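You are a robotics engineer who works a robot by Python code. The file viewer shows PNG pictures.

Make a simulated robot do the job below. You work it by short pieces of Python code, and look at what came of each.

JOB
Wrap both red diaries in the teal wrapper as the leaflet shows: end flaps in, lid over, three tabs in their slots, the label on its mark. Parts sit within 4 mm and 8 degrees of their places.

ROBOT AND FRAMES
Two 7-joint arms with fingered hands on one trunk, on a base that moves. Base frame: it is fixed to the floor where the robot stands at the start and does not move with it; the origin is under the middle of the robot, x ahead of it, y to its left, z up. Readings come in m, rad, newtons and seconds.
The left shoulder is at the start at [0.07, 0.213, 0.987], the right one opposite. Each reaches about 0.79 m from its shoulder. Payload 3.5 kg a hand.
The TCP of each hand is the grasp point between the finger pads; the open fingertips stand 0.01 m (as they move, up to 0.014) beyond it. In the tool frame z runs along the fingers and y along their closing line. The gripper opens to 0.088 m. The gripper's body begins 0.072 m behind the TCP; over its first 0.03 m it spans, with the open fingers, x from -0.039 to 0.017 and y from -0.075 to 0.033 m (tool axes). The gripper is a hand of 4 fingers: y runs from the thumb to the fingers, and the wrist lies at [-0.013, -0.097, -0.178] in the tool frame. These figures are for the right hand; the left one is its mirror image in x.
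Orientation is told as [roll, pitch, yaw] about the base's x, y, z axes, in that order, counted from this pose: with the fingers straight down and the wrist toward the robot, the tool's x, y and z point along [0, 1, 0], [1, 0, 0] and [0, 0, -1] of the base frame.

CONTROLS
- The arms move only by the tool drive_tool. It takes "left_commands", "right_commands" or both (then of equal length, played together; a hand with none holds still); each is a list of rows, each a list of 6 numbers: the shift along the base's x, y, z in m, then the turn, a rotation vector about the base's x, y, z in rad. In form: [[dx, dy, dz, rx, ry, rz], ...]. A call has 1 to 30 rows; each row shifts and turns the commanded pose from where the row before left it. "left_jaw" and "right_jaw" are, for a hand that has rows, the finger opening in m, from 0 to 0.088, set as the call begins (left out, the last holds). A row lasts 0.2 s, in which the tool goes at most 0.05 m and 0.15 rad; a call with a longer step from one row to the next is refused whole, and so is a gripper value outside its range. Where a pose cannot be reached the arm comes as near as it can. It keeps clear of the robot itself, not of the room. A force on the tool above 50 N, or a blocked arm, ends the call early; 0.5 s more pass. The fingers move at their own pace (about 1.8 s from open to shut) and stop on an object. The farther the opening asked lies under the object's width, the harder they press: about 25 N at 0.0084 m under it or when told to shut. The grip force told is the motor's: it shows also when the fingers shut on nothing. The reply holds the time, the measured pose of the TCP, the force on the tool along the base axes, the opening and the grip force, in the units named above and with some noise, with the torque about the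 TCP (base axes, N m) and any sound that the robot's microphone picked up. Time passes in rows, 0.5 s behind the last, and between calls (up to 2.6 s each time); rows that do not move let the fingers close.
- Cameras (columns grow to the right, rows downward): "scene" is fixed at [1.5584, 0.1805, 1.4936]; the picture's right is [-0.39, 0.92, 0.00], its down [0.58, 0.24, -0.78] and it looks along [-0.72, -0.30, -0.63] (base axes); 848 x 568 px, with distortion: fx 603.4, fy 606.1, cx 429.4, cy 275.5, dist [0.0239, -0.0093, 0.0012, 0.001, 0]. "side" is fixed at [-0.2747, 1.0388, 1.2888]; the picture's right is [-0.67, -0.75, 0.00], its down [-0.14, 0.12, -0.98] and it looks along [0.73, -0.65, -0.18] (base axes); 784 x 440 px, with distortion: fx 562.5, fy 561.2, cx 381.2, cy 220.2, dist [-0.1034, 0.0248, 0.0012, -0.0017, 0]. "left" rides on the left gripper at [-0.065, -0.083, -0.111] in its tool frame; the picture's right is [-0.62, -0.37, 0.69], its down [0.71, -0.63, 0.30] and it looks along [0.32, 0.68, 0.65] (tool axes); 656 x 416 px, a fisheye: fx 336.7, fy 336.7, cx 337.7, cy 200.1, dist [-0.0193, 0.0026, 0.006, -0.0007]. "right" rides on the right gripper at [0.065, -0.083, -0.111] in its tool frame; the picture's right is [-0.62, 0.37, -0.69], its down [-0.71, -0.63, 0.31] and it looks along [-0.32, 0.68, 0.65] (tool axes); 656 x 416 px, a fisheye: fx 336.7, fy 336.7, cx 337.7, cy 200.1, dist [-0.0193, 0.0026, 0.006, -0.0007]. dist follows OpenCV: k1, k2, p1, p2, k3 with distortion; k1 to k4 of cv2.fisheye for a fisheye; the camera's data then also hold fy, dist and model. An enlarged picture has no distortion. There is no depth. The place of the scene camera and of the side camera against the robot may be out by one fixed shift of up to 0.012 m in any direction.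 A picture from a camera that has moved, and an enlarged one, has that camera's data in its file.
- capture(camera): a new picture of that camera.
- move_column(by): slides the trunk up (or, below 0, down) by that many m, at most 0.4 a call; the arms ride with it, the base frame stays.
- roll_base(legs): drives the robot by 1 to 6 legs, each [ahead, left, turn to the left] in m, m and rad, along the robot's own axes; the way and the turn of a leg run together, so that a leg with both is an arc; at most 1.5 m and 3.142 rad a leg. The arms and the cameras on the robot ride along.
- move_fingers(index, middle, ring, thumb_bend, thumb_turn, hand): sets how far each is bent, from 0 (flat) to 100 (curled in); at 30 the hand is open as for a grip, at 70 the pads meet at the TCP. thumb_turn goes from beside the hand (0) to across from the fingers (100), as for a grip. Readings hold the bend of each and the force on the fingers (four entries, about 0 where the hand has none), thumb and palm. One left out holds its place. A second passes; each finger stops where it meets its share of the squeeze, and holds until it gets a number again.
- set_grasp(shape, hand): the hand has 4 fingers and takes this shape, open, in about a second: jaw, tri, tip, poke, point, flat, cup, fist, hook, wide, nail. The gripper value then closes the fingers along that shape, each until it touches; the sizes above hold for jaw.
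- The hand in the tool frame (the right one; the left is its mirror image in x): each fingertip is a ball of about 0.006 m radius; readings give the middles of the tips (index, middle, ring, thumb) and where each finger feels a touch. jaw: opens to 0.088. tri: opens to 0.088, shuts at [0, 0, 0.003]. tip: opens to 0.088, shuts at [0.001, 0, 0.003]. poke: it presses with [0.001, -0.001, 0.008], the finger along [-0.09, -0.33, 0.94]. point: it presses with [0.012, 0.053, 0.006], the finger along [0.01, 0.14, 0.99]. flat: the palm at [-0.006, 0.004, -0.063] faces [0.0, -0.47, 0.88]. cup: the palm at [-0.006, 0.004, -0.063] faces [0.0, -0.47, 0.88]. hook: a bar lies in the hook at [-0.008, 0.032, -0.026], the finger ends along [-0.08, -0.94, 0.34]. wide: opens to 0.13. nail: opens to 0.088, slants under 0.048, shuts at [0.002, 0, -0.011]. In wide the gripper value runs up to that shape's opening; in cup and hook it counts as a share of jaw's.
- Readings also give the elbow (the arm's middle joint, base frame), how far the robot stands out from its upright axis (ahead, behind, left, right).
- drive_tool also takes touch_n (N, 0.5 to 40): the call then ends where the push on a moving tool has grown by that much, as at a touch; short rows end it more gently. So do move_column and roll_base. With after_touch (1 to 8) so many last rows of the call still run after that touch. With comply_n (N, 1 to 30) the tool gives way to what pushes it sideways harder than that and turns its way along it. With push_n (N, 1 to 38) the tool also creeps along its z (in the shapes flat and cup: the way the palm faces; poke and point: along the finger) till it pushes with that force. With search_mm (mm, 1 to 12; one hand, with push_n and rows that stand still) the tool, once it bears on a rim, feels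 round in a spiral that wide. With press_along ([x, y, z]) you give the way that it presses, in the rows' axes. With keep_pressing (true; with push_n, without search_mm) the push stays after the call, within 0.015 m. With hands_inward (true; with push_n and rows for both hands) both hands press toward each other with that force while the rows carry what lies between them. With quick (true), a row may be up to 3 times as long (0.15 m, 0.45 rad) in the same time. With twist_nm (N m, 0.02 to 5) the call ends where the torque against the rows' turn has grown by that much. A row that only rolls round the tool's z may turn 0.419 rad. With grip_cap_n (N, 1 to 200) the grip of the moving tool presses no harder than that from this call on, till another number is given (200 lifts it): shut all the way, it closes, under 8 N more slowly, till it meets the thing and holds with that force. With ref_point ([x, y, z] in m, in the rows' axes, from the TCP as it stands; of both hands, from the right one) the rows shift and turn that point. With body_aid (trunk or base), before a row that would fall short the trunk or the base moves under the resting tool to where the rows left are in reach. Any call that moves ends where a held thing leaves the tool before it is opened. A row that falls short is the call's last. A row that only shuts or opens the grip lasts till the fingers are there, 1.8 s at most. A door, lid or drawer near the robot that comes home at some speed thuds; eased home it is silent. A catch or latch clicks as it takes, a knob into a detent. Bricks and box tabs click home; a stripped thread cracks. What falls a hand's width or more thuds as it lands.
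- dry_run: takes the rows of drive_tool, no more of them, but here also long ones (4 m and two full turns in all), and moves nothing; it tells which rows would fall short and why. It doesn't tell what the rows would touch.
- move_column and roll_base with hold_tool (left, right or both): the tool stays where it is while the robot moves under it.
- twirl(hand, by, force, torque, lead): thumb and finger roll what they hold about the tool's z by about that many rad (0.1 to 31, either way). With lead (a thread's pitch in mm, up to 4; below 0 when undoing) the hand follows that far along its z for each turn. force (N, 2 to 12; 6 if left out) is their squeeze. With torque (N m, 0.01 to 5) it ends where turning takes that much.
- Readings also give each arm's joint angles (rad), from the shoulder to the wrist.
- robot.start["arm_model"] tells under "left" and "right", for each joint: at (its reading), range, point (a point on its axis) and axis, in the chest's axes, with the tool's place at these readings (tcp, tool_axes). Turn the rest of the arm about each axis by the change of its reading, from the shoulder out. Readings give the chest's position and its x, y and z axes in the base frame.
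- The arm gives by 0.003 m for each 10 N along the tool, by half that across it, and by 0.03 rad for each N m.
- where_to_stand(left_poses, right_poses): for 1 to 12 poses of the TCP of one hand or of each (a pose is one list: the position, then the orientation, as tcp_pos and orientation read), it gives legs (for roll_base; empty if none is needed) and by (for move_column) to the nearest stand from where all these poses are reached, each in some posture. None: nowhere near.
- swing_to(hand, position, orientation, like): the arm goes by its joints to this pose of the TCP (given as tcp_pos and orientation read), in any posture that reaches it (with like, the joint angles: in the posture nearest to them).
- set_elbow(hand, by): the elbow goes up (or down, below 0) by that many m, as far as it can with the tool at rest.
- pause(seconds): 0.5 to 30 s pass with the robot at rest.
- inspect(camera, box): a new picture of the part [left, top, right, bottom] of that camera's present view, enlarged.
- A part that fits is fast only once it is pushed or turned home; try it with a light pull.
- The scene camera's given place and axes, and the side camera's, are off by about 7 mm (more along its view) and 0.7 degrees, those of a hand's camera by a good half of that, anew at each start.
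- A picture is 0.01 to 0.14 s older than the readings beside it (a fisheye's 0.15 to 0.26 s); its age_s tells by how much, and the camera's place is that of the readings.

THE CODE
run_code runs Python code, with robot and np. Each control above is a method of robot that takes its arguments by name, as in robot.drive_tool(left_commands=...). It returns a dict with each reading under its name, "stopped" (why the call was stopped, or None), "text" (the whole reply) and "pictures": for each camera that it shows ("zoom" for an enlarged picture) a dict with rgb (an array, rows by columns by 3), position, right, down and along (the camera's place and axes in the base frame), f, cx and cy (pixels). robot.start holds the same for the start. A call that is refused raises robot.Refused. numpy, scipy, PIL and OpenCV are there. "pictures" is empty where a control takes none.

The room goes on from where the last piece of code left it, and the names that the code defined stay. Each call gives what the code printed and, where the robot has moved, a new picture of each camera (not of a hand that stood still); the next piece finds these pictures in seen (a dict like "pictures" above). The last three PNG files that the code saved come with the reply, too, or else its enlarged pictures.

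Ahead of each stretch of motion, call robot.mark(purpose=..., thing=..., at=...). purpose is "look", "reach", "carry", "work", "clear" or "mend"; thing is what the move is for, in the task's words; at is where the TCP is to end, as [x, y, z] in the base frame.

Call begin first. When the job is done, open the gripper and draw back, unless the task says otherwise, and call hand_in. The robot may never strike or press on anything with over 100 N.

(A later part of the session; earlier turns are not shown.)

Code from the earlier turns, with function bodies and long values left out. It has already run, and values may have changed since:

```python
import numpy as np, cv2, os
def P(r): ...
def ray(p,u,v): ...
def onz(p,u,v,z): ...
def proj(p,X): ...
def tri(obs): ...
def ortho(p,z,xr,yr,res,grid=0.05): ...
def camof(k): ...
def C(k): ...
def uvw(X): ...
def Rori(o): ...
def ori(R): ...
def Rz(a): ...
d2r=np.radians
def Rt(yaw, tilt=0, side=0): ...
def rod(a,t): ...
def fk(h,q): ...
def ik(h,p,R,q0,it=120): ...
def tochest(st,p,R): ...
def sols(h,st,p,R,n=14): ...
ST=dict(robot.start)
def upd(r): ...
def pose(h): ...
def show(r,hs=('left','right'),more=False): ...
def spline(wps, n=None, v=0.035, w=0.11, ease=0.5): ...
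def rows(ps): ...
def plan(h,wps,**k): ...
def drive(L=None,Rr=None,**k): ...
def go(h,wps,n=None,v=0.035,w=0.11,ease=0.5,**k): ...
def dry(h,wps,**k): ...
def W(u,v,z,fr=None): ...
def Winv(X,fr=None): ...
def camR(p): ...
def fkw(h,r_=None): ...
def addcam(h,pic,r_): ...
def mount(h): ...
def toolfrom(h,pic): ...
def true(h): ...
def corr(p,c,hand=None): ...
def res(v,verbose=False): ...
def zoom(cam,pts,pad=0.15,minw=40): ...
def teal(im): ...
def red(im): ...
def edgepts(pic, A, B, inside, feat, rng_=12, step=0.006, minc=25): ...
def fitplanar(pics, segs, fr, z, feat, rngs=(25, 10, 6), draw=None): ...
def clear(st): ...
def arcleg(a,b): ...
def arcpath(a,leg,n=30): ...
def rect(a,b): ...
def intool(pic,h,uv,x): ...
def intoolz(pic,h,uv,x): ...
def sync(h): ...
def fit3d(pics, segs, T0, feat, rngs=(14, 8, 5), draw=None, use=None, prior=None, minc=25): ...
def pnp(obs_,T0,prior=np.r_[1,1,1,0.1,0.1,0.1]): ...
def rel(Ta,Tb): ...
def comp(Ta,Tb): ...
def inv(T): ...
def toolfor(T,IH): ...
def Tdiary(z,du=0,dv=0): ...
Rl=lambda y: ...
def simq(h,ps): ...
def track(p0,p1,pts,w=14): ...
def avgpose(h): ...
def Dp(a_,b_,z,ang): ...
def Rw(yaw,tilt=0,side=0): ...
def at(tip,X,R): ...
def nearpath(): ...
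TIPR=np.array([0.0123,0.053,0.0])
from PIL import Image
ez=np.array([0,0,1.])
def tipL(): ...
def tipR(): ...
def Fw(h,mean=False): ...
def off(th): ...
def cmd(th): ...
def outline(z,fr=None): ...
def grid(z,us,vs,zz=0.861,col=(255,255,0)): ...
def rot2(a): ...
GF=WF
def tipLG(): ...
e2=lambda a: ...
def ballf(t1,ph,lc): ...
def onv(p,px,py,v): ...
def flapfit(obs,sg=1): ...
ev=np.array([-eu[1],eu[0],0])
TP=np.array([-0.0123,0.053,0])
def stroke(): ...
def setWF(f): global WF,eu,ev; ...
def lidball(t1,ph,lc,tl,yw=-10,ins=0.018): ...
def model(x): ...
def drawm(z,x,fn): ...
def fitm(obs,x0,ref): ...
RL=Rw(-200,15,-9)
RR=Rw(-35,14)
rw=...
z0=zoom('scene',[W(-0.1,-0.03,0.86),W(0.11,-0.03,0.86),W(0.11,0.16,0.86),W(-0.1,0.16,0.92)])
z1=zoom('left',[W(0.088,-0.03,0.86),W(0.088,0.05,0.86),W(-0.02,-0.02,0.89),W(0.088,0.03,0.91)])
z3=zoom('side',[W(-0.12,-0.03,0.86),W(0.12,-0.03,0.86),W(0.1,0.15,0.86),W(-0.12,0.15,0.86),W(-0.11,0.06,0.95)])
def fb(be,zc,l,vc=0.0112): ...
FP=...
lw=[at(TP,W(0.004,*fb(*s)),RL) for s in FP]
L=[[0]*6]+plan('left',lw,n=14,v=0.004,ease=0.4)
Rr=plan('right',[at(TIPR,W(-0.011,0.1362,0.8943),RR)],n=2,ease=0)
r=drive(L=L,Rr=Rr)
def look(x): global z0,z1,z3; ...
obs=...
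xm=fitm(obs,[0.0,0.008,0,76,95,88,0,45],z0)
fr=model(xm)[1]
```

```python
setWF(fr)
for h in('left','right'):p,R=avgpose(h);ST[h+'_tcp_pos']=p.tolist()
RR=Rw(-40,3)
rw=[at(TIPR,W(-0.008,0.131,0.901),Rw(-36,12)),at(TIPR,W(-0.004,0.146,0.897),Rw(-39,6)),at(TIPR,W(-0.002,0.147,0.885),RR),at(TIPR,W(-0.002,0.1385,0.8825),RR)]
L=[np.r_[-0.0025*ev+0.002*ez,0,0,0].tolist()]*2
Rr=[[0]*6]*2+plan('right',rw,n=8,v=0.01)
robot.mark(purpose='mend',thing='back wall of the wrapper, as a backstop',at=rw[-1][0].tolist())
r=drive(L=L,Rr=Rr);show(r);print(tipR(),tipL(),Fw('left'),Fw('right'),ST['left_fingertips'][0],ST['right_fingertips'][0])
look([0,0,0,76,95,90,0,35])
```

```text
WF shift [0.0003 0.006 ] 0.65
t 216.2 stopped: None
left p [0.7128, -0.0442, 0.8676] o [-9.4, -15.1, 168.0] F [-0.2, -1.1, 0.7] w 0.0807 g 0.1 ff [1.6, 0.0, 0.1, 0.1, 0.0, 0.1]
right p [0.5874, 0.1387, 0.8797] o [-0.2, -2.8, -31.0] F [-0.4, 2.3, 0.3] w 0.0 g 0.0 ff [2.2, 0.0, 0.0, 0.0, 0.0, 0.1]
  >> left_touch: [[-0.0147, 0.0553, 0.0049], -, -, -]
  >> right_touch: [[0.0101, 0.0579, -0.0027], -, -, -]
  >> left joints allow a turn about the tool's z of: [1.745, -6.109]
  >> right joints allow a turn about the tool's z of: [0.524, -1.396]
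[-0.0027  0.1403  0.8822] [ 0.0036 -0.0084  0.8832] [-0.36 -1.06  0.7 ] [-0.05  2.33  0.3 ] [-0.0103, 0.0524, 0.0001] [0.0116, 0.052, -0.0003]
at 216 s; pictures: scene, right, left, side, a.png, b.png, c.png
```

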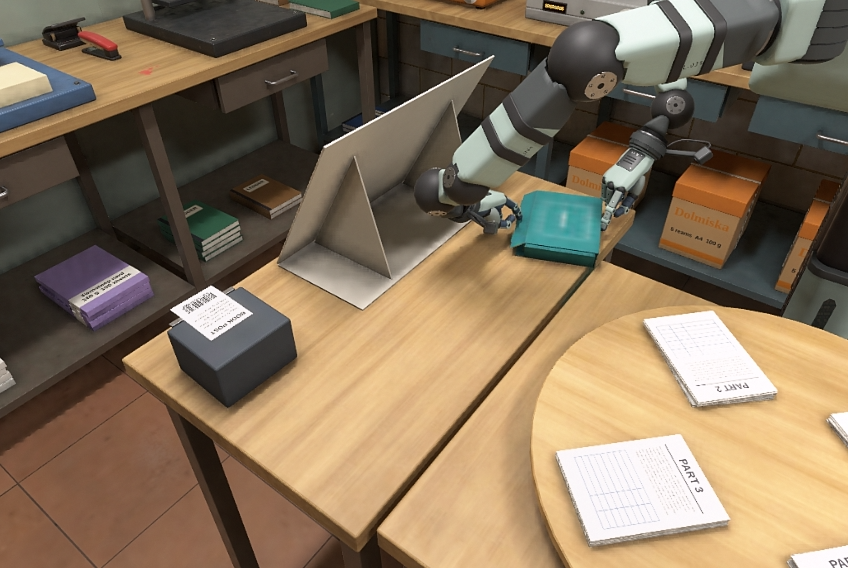

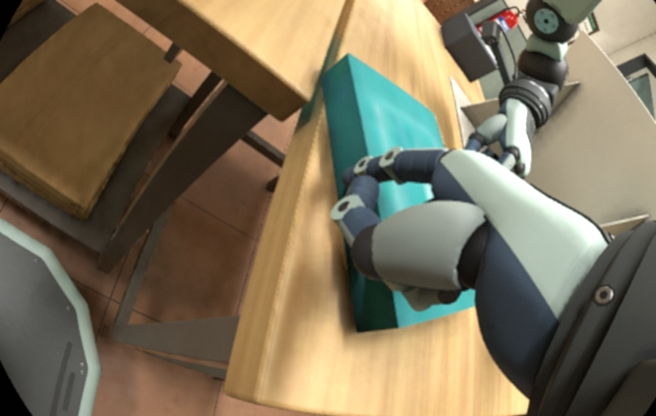

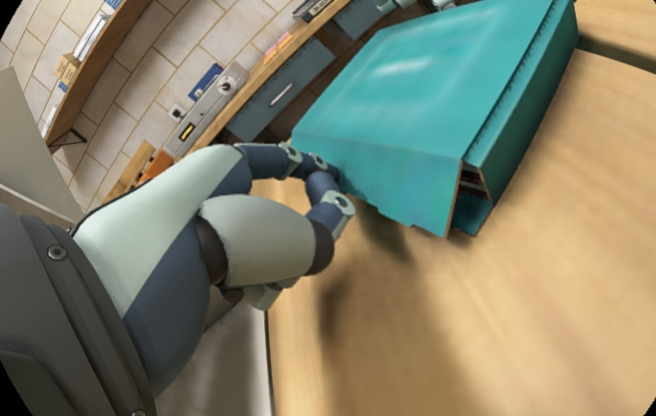

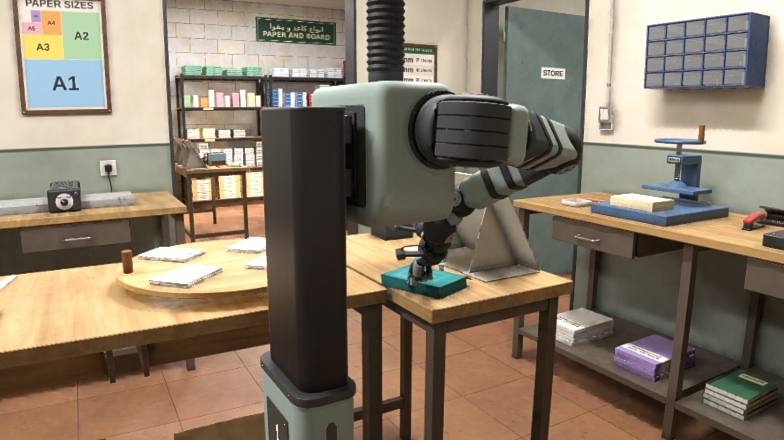

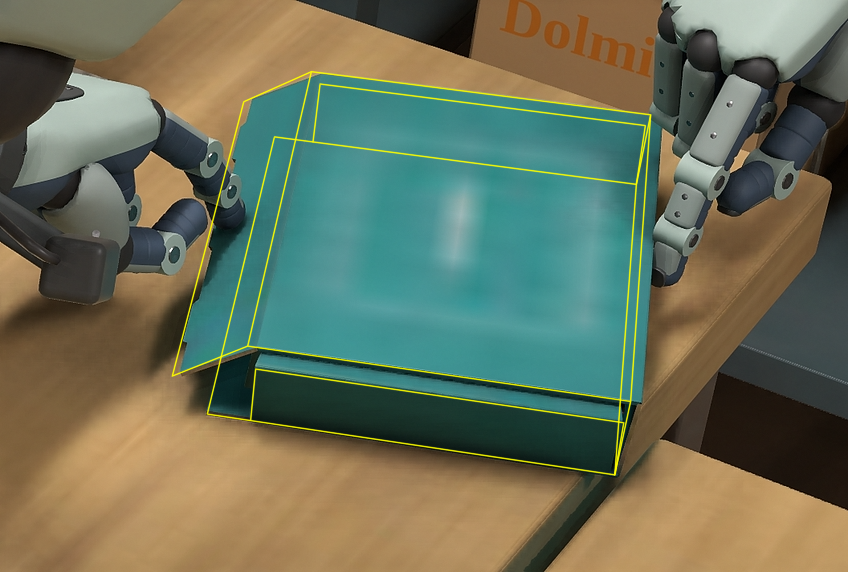

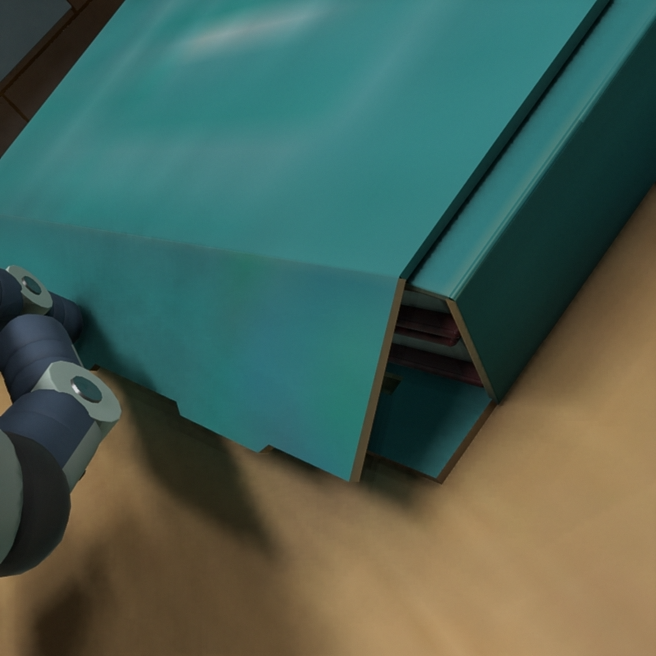

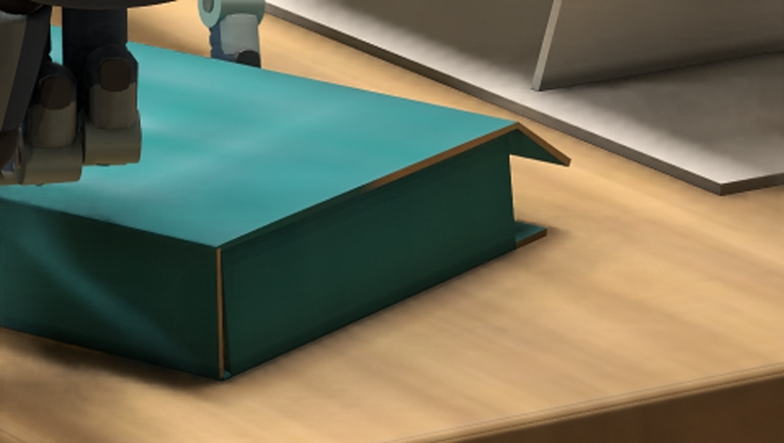

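```python
p,R=avgpose('left');ST['left_tcp_pos']=p.tolist()
def fc(be,zc,l):return fb(be,zc,l,0.0115)+[0.0035*np.sin(d2r(be)),0]
FP=[(47,0.8905,0.021),(56,0.893,0.0203),(64,0.8955,0.0195),(75,0.8965,0.0184),(84,0.8965,0.0175),(90,0.8965,0.017)]
print(Winv(p+R@TP),[fc(*s).round(4).tolist() for s in FP])
lw=[at(TP,W(0.004,*fc(*s)),RL) for s in FP]
L=plan('left',lw,n=10,v=0.004,ease=0.4)
Rr=[[0]*6]+[np.r_[-0.0006*ev,0,0,0].tolist()]*4
robot.mark(purpose='work',thing='front flap with the three tabs',at=lw[-1][0].tolist())
r=drive(L=L,Rr=Rr);show(r);print(tipR(),tipL(),Fw('left'),Fw('right'),ST['left_fingertips'][0],ST['right_fingertips'][0])
look([0,0,0,76,95,90,2.5,87])
```

```text
[ 0.0038 -0.0064  0.8838] [[-0.0047, 0.8792], [-0.0019, 0.8795], [0.0007, 0.8806], [0.0043, 0.8803], [0.0072, 0.8797], [0.009, 0.8795]]
t 218.6 stopped: None
left p [0.7109, -0.0328, 0.8641] o [-8.7, -14.7, 168.5] F [0.7, -5.2, 0.6] w 0.0807 g 0.0 ff [6.4, 0.0, 0.0, 0.1, 0.0, 0.0]
right p [0.5867, 0.1373, 0.8795] o [-0.2, -2.6, -30.5] F [-1.9, 6.8, 0.0] w 0.0 g 0.1 ff [6.5, 0.0, 0.0, 0.1, 0.0, 0.0]
  >> left_touch: [[-0.0155, 0.0559, 0.0056], -, -, -]
  >> right_touch: [[0.0087, 0.0581, -0.0022], -, -, -]
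  >> left joints allow a turn about the tool's z of: [1.92, -5.934]
  >> right joints allow a turn about the tool's z of: [0.524, -1.396]
[-0.003   0.1399  0.8821] [0.005  0.0046 0.8766] [-0.09 -5.25  0.6 ] [-0.85  7.01  0.  ] [-0.011, 0.0507, 0.0018] [0.0116, 0.052, -0.0003]
at 219 s; pictures: scene, left, side, a.png, b.png, c.png
```

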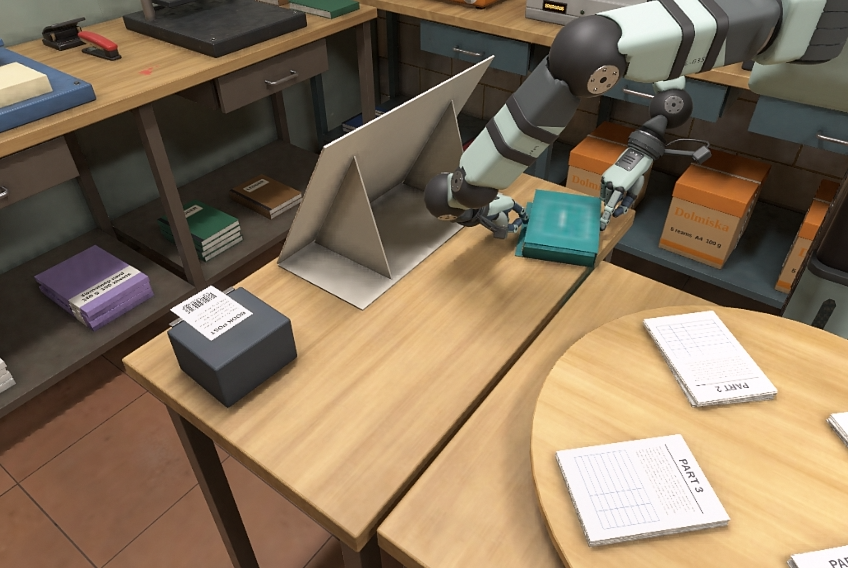

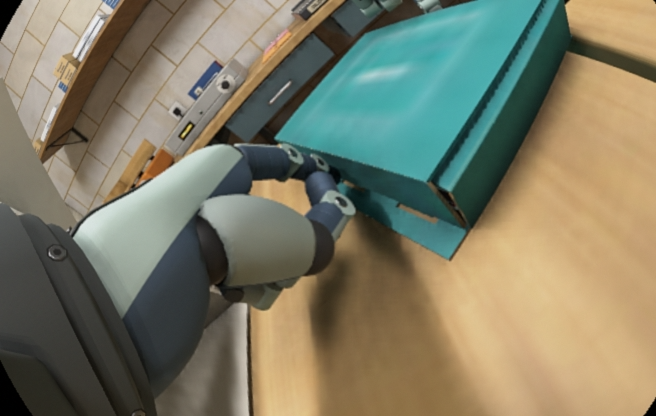

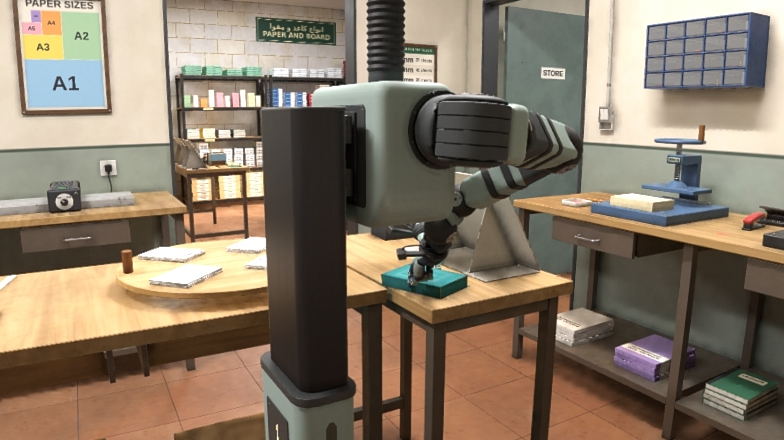

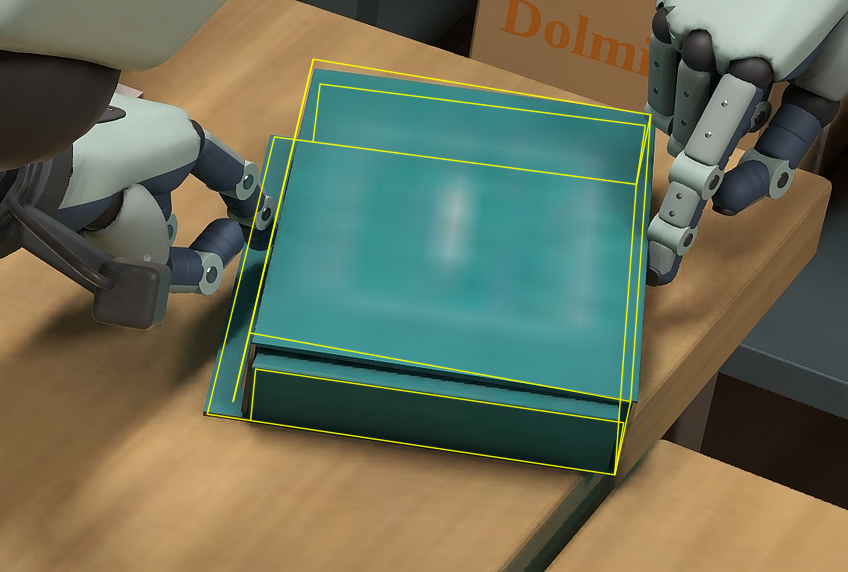

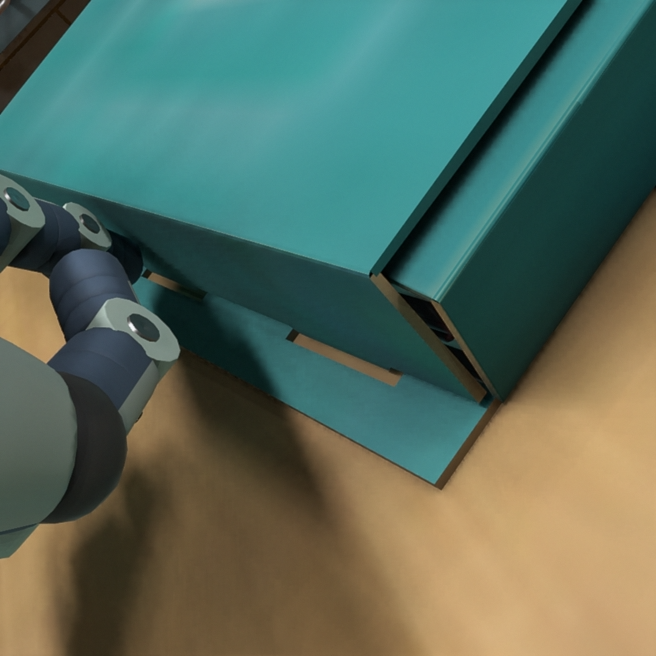

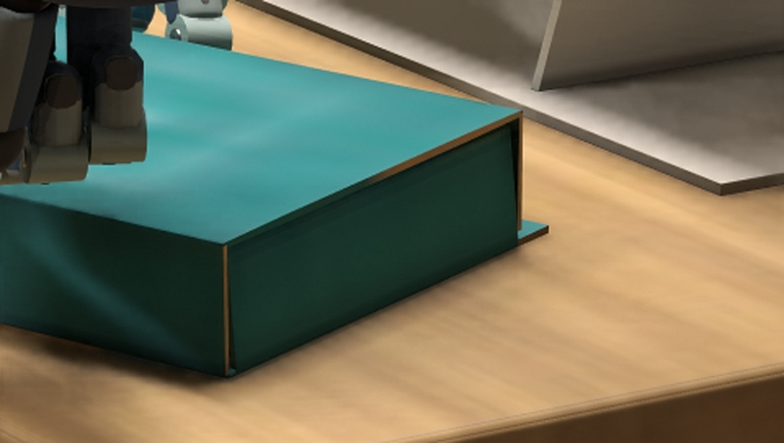

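```python
zz=zoom('left',[W(0.092,0.004,0.862),W(0.092,0.018,0.862),W(0.04,0.006,0.862),W(0.04,0.014,0.868)],pad=0.1,minw=20)
im=(255*(zz['rgb']/255.)**0.7).astype(np.uint8);Image.fromarray(im).save('a.png')
zz2=zoom('scene',[W(0.095,-0.003,0.862),W(0.095,0.022,0.862),W(0.05,0.0,0.862),W(0.088,0.014,0.895)],pad=0.1,minw=20)
im=(255*(zz2['rgb']/255.)**0.6).astype(np.uint8);Image.fromarray(im).save('b.png')
zz3=zoom('side',[W(-0.088,-0.003,0.858),W(-0.088,0.03,0.858),W(-0.088,0.014,0.897)],pad=0.1,minw=20)
im=(255*(zz3['rgb']/255.)**0.6).astype(np.uint8);Image.fromarray(im).save('c.png')
```

```text
at 219 s; pictures: a.png, b.png, c.png
```

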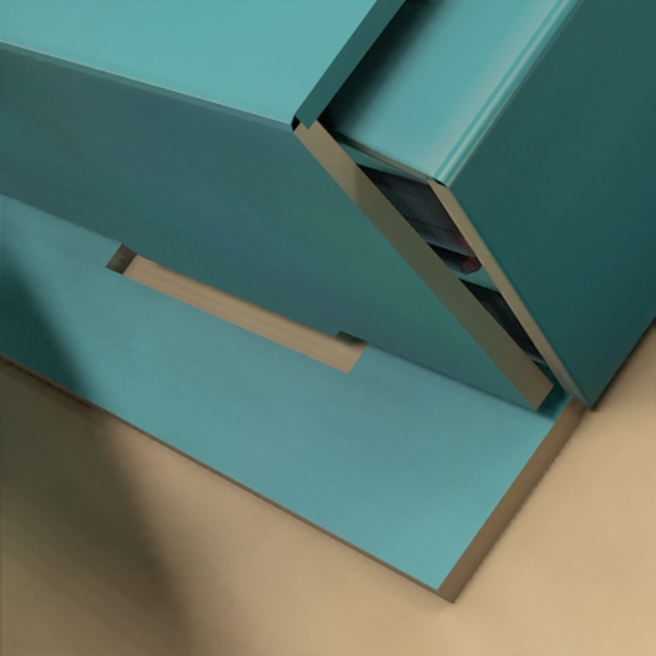

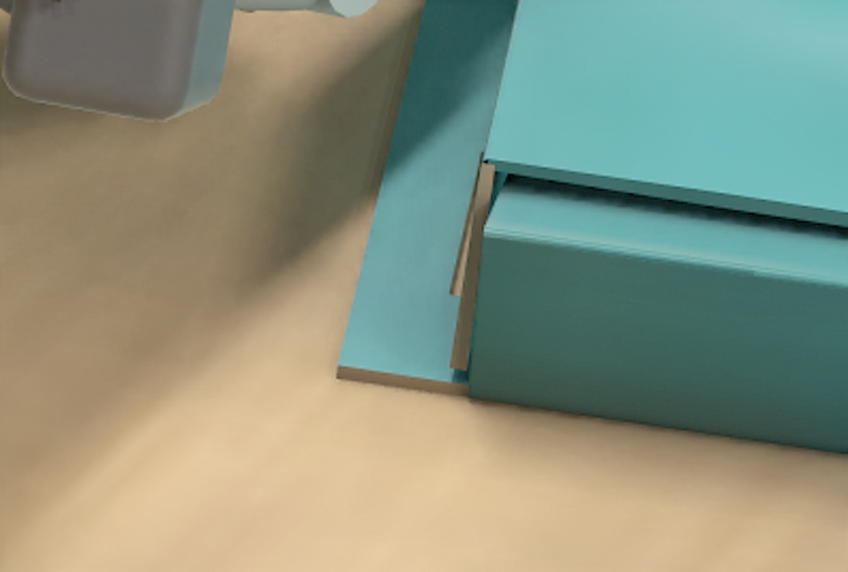

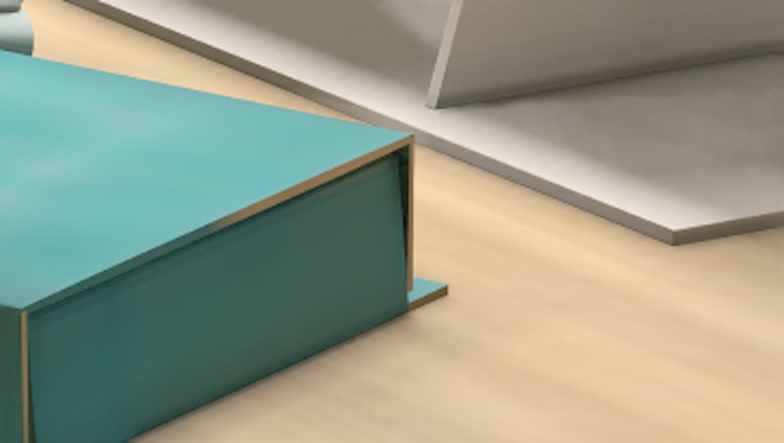

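```python
L=[[0,0,-0.0015,0,0,0]]+[np.r_[-0.0006*ev-0.0007*ez,0,0,0].tolist()]*3+[[0]*6]*2
Rr=[np.r_[0.0006*ev,0,0,0].tolist()]*2
r=drive(L=L,Rr=Rr);show(r);print(tipR(),tipL(),Fw('left',1),Fw('right',1),ST['left_fingertips'][0],ST['right_fingertips'][0])
def look2():
    global zz,zz2,zz3
    zz=zoom('left',[W(0.092,0.004,0.862),W(0.092,0.018,0.862),W(0.04,0.006,0.862),W(0.04,0.014,0.868)],pad=0.1,minw=20)
    im=(255*(zz['rgb']/255.)**0.7).astype(np.uint8);Image.fromarray(im).save('a.png')
    zz2=zoom('scene',[W(0.095,-0.003,0.862),W(0.095,0.022,0.862),W(0.05,0.0,0.862),W(0.088,0.014,0.895)],pad=0.1,minw=20)
    im=(255*(zz2['rgb']/255.)**0.6).astype(np.uint8);Image.fromarray(im).save('b.png')
    zz3=zoom('side',[W(-0.088,-0.003,0.858),W(-0.088,0.03,0.858),W(-0.088,0.014,0.897)],pad=0.1,minw=20)
    im=(255*(zz3['rgb']/255.)**0.6).astype(np.uint8);Image.fromarray(im).save('c.png')
look2()
```

```text
t 220.3 stopped: None
left p [0.7127, -0.0323, 0.8617] o [-8.7, -14.9, 168.3] F [1.9, -6.0, 1.9] w 0.0 g 0.1 ff [6.0, 0.1, 0.0, 0.0, 0.0, 0.1]
right p [0.5873, 0.1376, 0.8779] o [-0.2, -2.6, -30.5] F [-0.8, 5.4, -0.4] w 0.0 g 0.0 ff [5.9, 0.0, 0.1, 0.0, 0.1, 0.0]
  >> left_mean force: [2.62, -5.58, 1.38]
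  >> left_touch: [[-0.0163, 0.0569, 0.004], -, -, -]
  >> right_mean force: [-1.5, 5.33, -0.35]
  >> right_touch: [[0.0091, 0.0589, -0.0014], -, -, -]
  >> left joints allow a turn about the tool's z of: [2.094, -5.934]
  >> right joints allow a turn about the tool's z of: [0.524, -1.396]
[-0.0021  0.1384  0.8809] [0.0038 0.0058 0.8769] [ 1.75 -5.91  1.38] [-0.68  5.5  -0.35] [-0.012, 0.0534, 0.0005] [0.011, 0.0537, 0.0003]
at 220 s; pictures: scene, left, side, a.png, b.png, c.png
```

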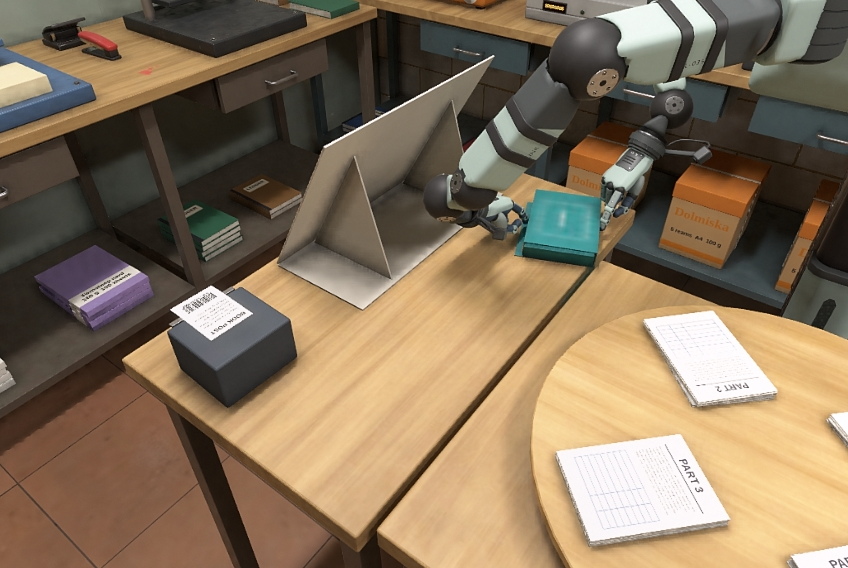

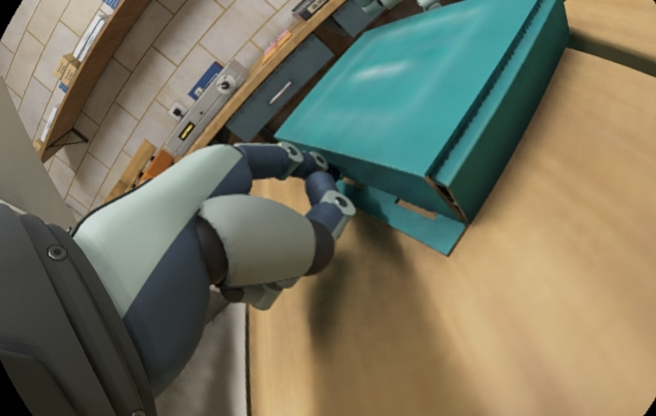

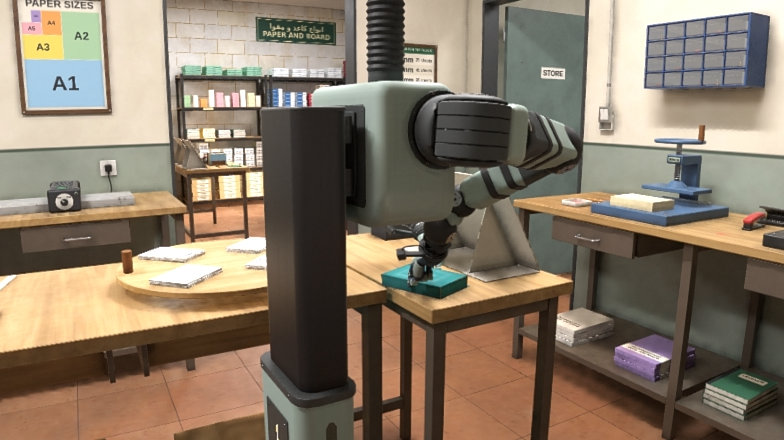

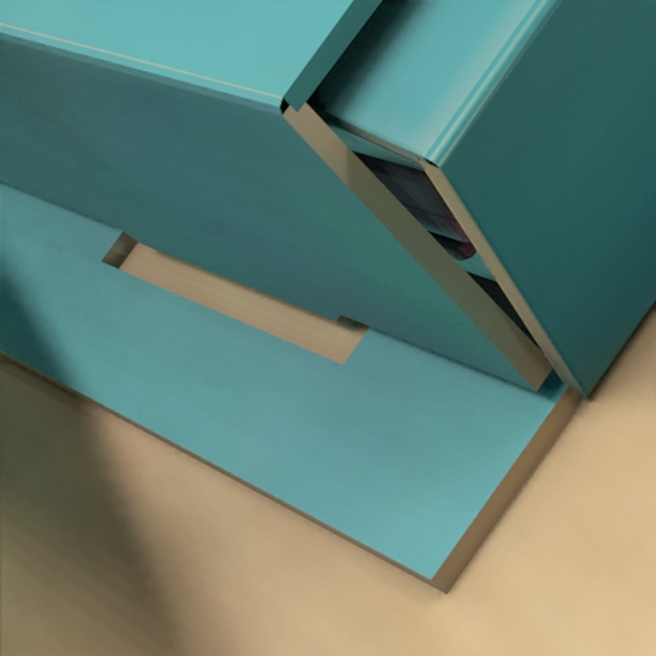

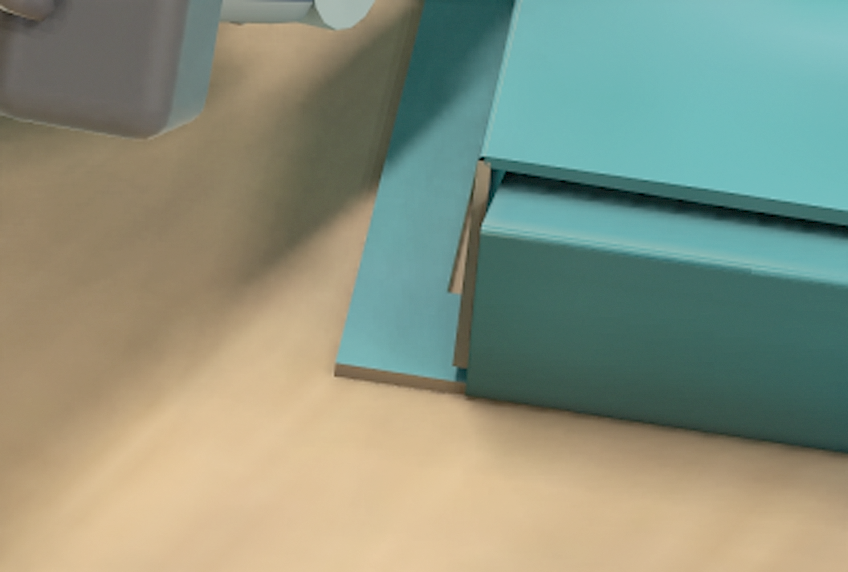

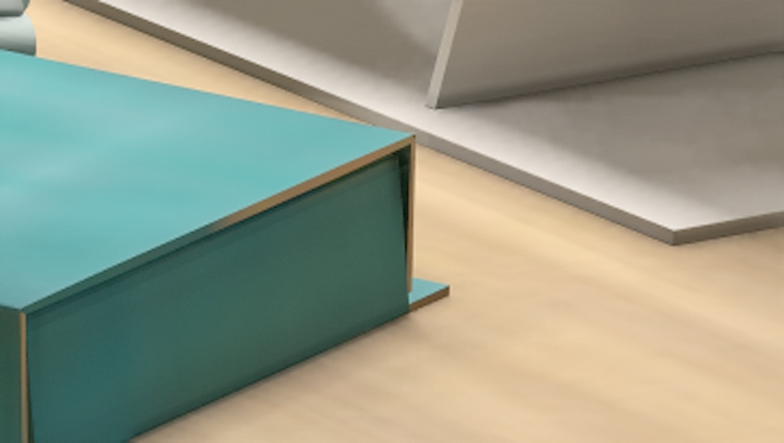

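```python
L=[np.r_[-0.0007*ev-0.0003*ez,0,0,0].tolist()]*4+[[0]*6]*2
r=drive(L=L);show(r);print(tipR(),tipL(),Fw('left',1),Fw('right',1),ST['left_fingertips'][0],ST['right_fingertips'][0])
look2()
```

```text
t 221.8 stopped: None
left p [0.7128, -0.0362, 0.8592] o [-8.8, -14.8, 168.2] F [0.4, -2.7, 1.4] w 0.0 g 0.1 ff [2.7, 0.0, 0.0, 0.0, 0.1, 0.0]
right p [0.5888, 0.1377, 0.8774] o [-0.3, -2.5, -30.8] F [-0.4, 3.6, -0.9] w 0.0809 g 0.1 ff [3.3, 0.1, 0.0, 0.1, 0.0, 0.0]
  >> left_mean force: [0.7, -2.58, 0.9]
  >> left_touch: [[-0.0165, 0.0585, 0.0041], -, -, -]
  >> right_mean force: [-0.57, 3.55, -0.92]
  >> right_touch: [[0.0081, 0.0595, -0.0041], -, -, -]
  >> left joints allow a turn about the tool's z of: [1.745, -6.109]
[-0.001   0.1364  0.8816] [0.0033 0.0031 0.8759] [ 0.3  -2.66  0.9 ] [-0.03  3.6  -0.92] [-0.012, 0.0543, -0.0008] [0.0105, 0.0551, -0.0009]
at 222 s; pictures: scene, right, side, a.png, b.png, c.png
```

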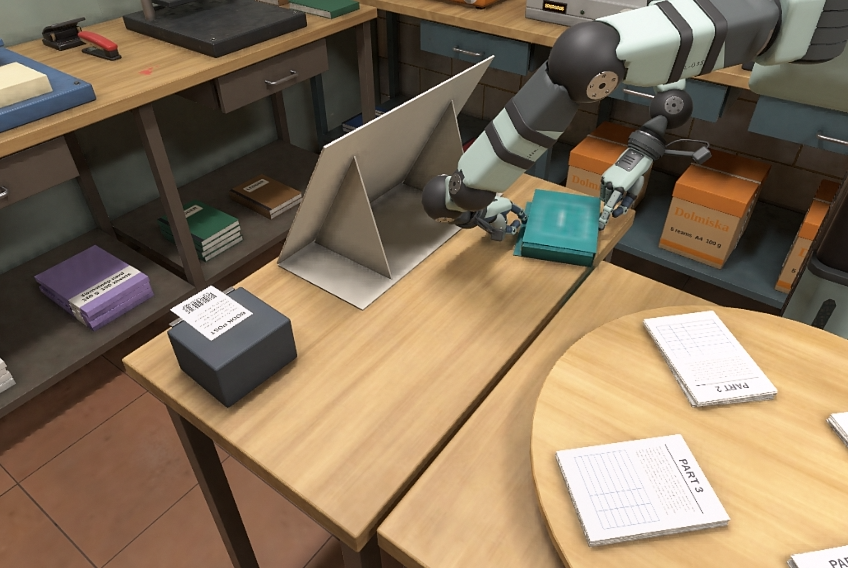

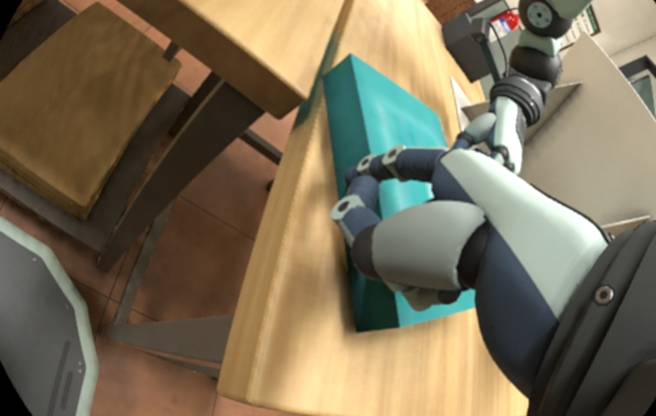

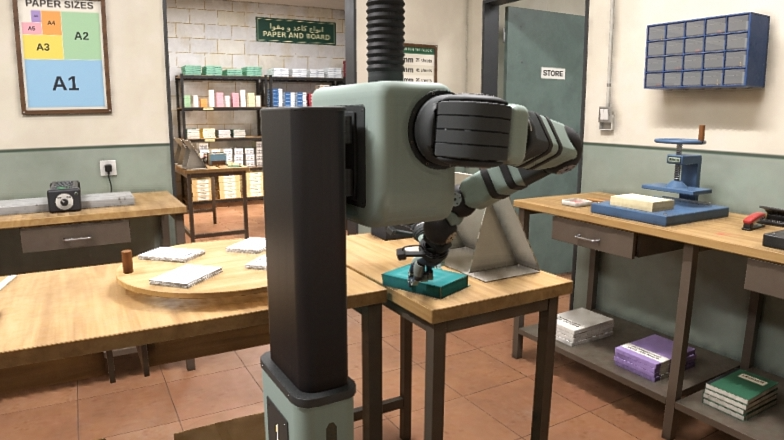

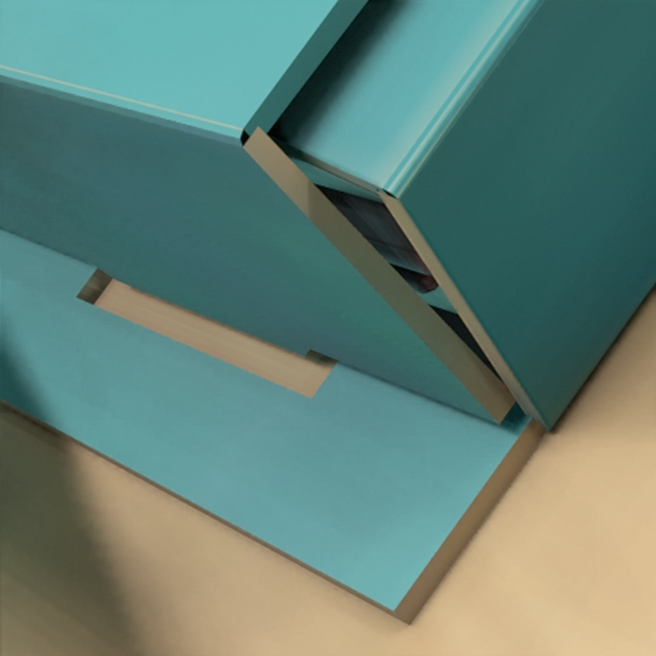

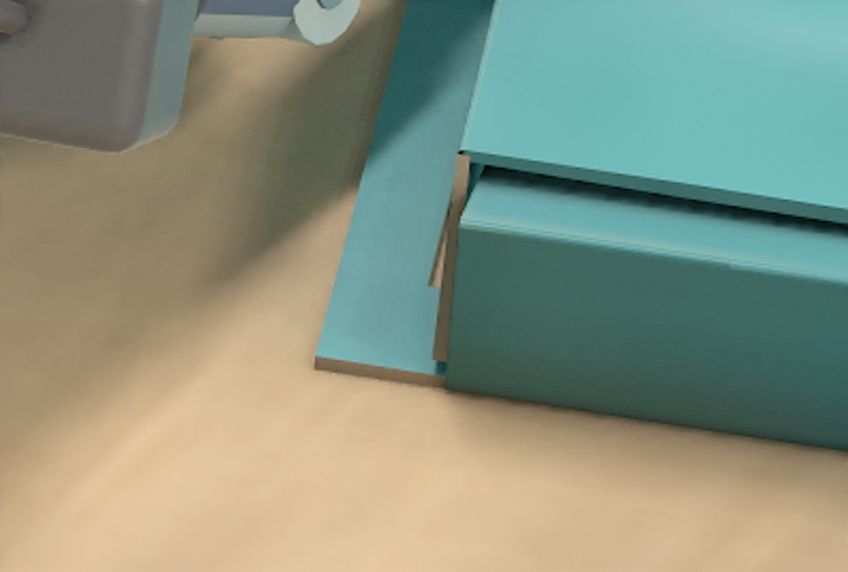

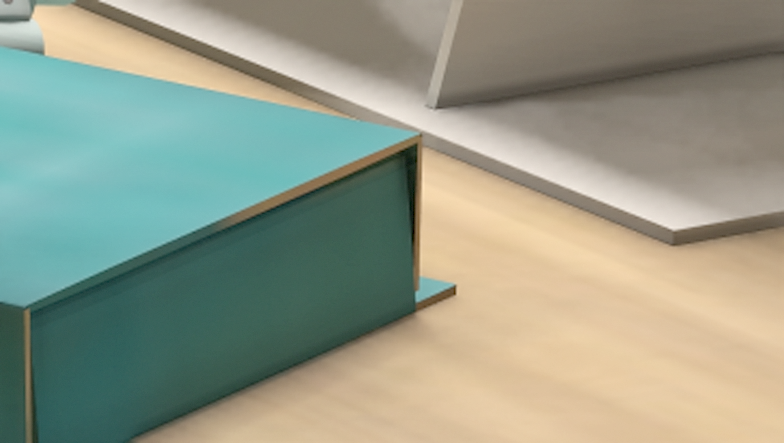

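```python
L=[np.r_[-0.0005*ev-0.0003*ez,0,0,0].tolist()]*4+[[0]*6]*2
r=drive(L=L);show(r);print(tipR(),tipL(),Fw('left',1),Fw('right',1),ST['left_fingertips'][0],ST['right_fingertips'][0])
look2()
```

```text
t 223.2 stopped: None
left p [0.7117, -0.0368, 0.8584] o [-8.7, -15.0, 168.1] F [0.6, -2.5, 1.4] w 0.0806 g 0.0 ff [2.2, 0.0, 0.0, 0.0, 0.0, 0.0]
right p [0.5872, 0.1355, 0.8789] o [-0.3, -2.6, -31.0] F [-0.3, 2.9, 0.1] w 0.0 g 0.1 ff [2.4, 0.0, 0.1, 0.1, 0.0, 0.1]
  >> left_mean force: [0.03, -2.13, 0.04]
  >> left_touch: [[-0.0163, 0.0566, 0.0036], -, -, -]
  >> right_mean force: [-0.63, 2.66, -0.22]
  >> right_touch: [[0.0075, 0.0581, 0.0012], -, -, -]
  >> left joints allow a turn about the tool's z of: [1.745, -6.109]
  >> heard: click, click, click
[-0.0026  0.1368  0.8823] [0.0044 0.0018 0.8734] [-0.29 -2.11  0.04] [-0.22  2.72 -0.22] [-0.0122, 0.0522, -0.0002] [0.011, 0.0531, -0.0005]
at 223 s; pictures: scene, right, left, side, a.png, b.png, c.png
```

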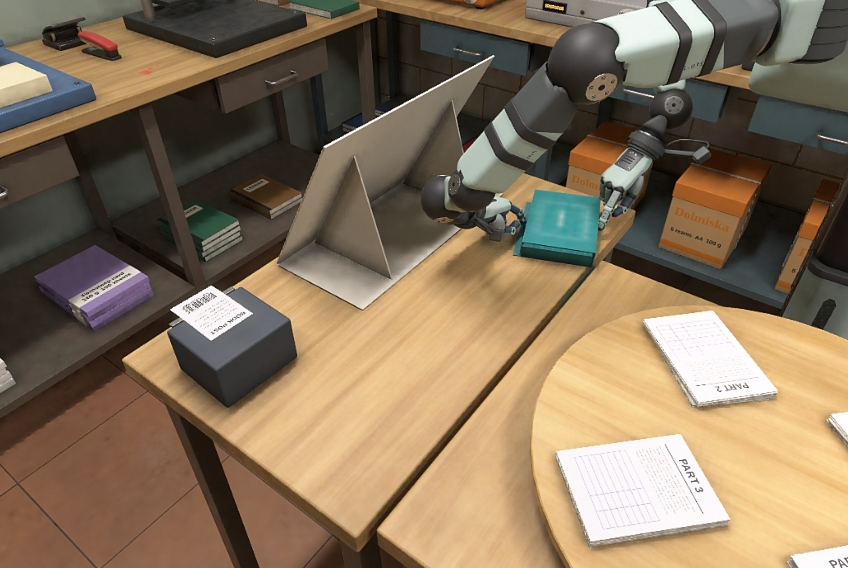

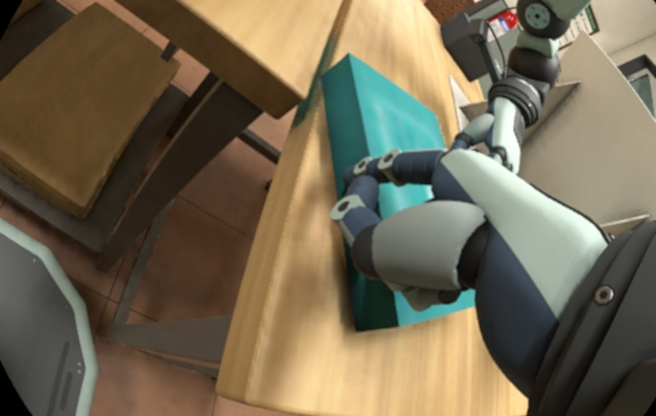

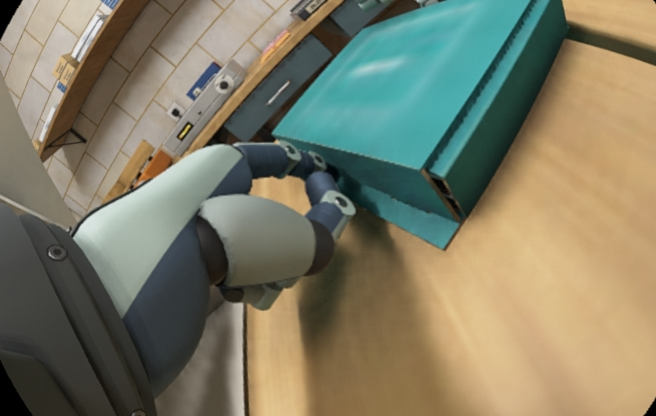

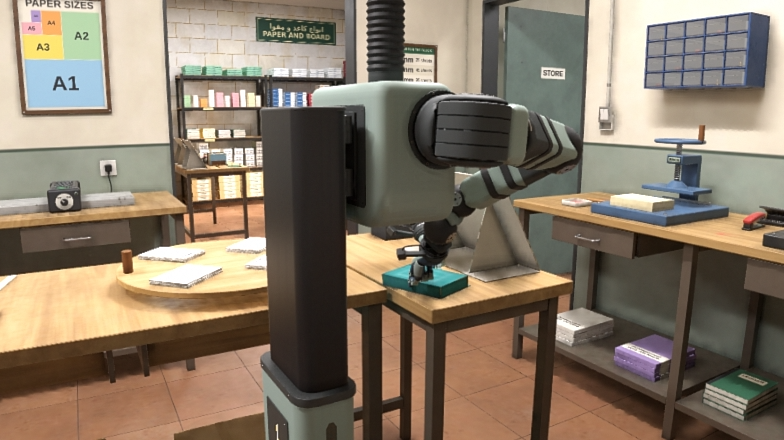

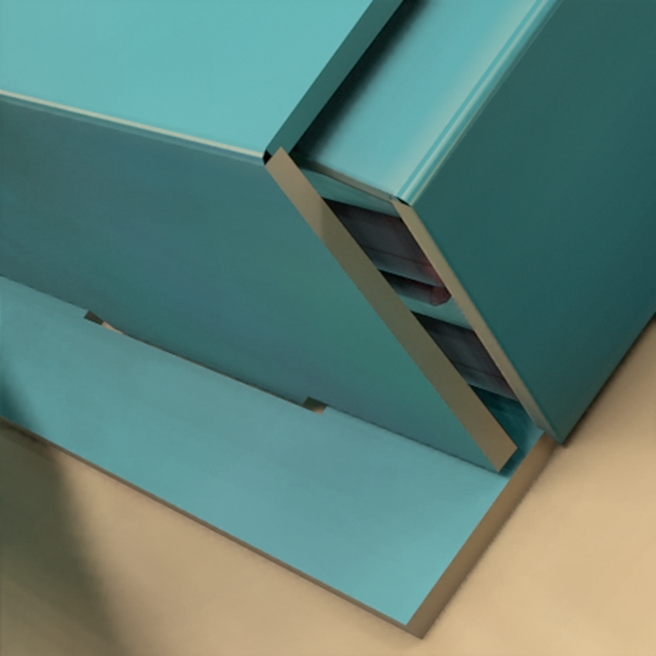

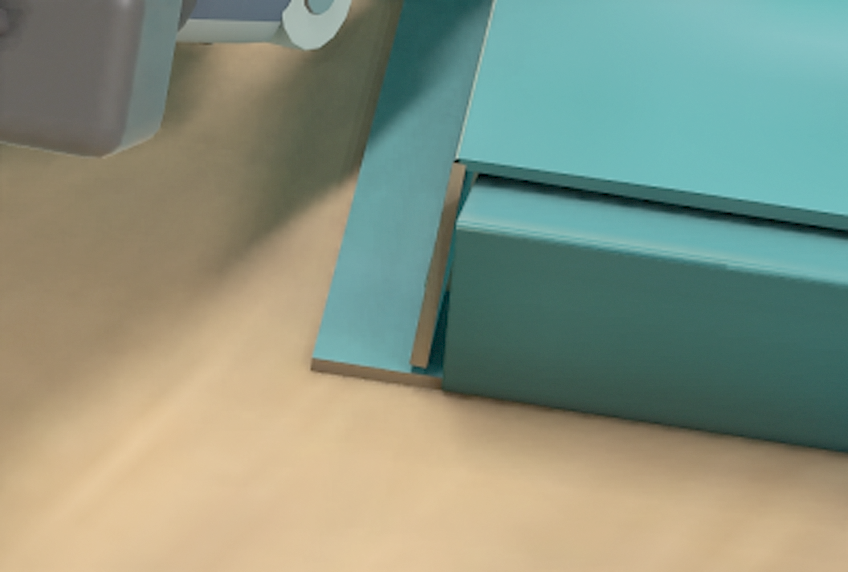

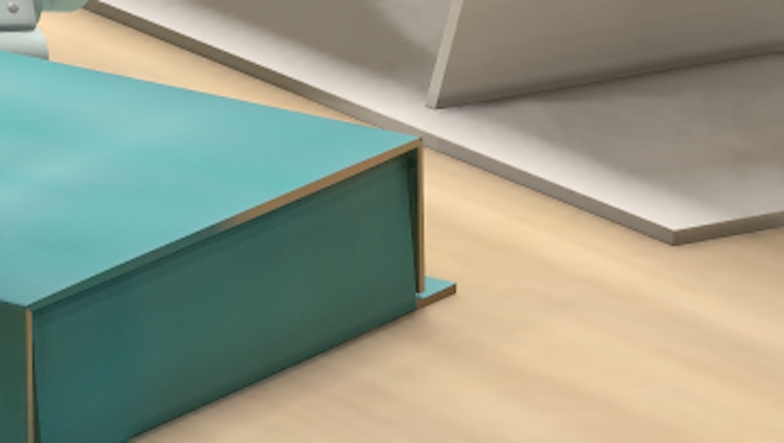

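```python
p,R=pose('left');robot.mark(purpose='work',thing='three tabs, a light pull to try them',at=(p+0.005*ez).tolist())
L=[np.r_[0.0003*ev+0.0017*ez,0,0,0].tolist()]*3+[[0]*6]*2
r=drive(L=L);show(r);print(tipR(),tipL(),Fw('left',1),Fw('right',1))
look2()
```

```text
t 224.7 stopped: None
left p [0.7121, -0.0353, 0.8637] o [-8.7, -14.8, 168.2] F [0.3, -3.7, 0.1] w 0.0002 g 0.0 ff [3.1, 0.0, 0.0, 0.1, 0.0, 0.0]
right p [0.5874, 0.1355, 0.8791] o [-0.3, -2.7, -30.9] F [0.2, 2.7, 0.0] w 0.0 g 0.0 ff [2.2, 0.1, 0.0, 0.0, 0.0, 0.0]
  >> left_mean force: [0.66, -2.88, -0.59]
  >> left_touch: [[-0.0147, 0.0572, 0.0052], -, -, -]
  >> right_mean force: [-0.13, 2.0, 0.03]
  >> right_touch: [[0.0098, 0.058, -0.0017], -, -, -]
  >> left joints allow a turn about the tool's z of: [1.745, -6.109]
[-0.0027  0.1385  0.8811] [0.0037 0.0009 0.8769] [ 0.22 -2.95 -0.59] [0.17 2.   0.03]
at 225 s; pictures: scene, left, side, a.png, b.png, c.png
```

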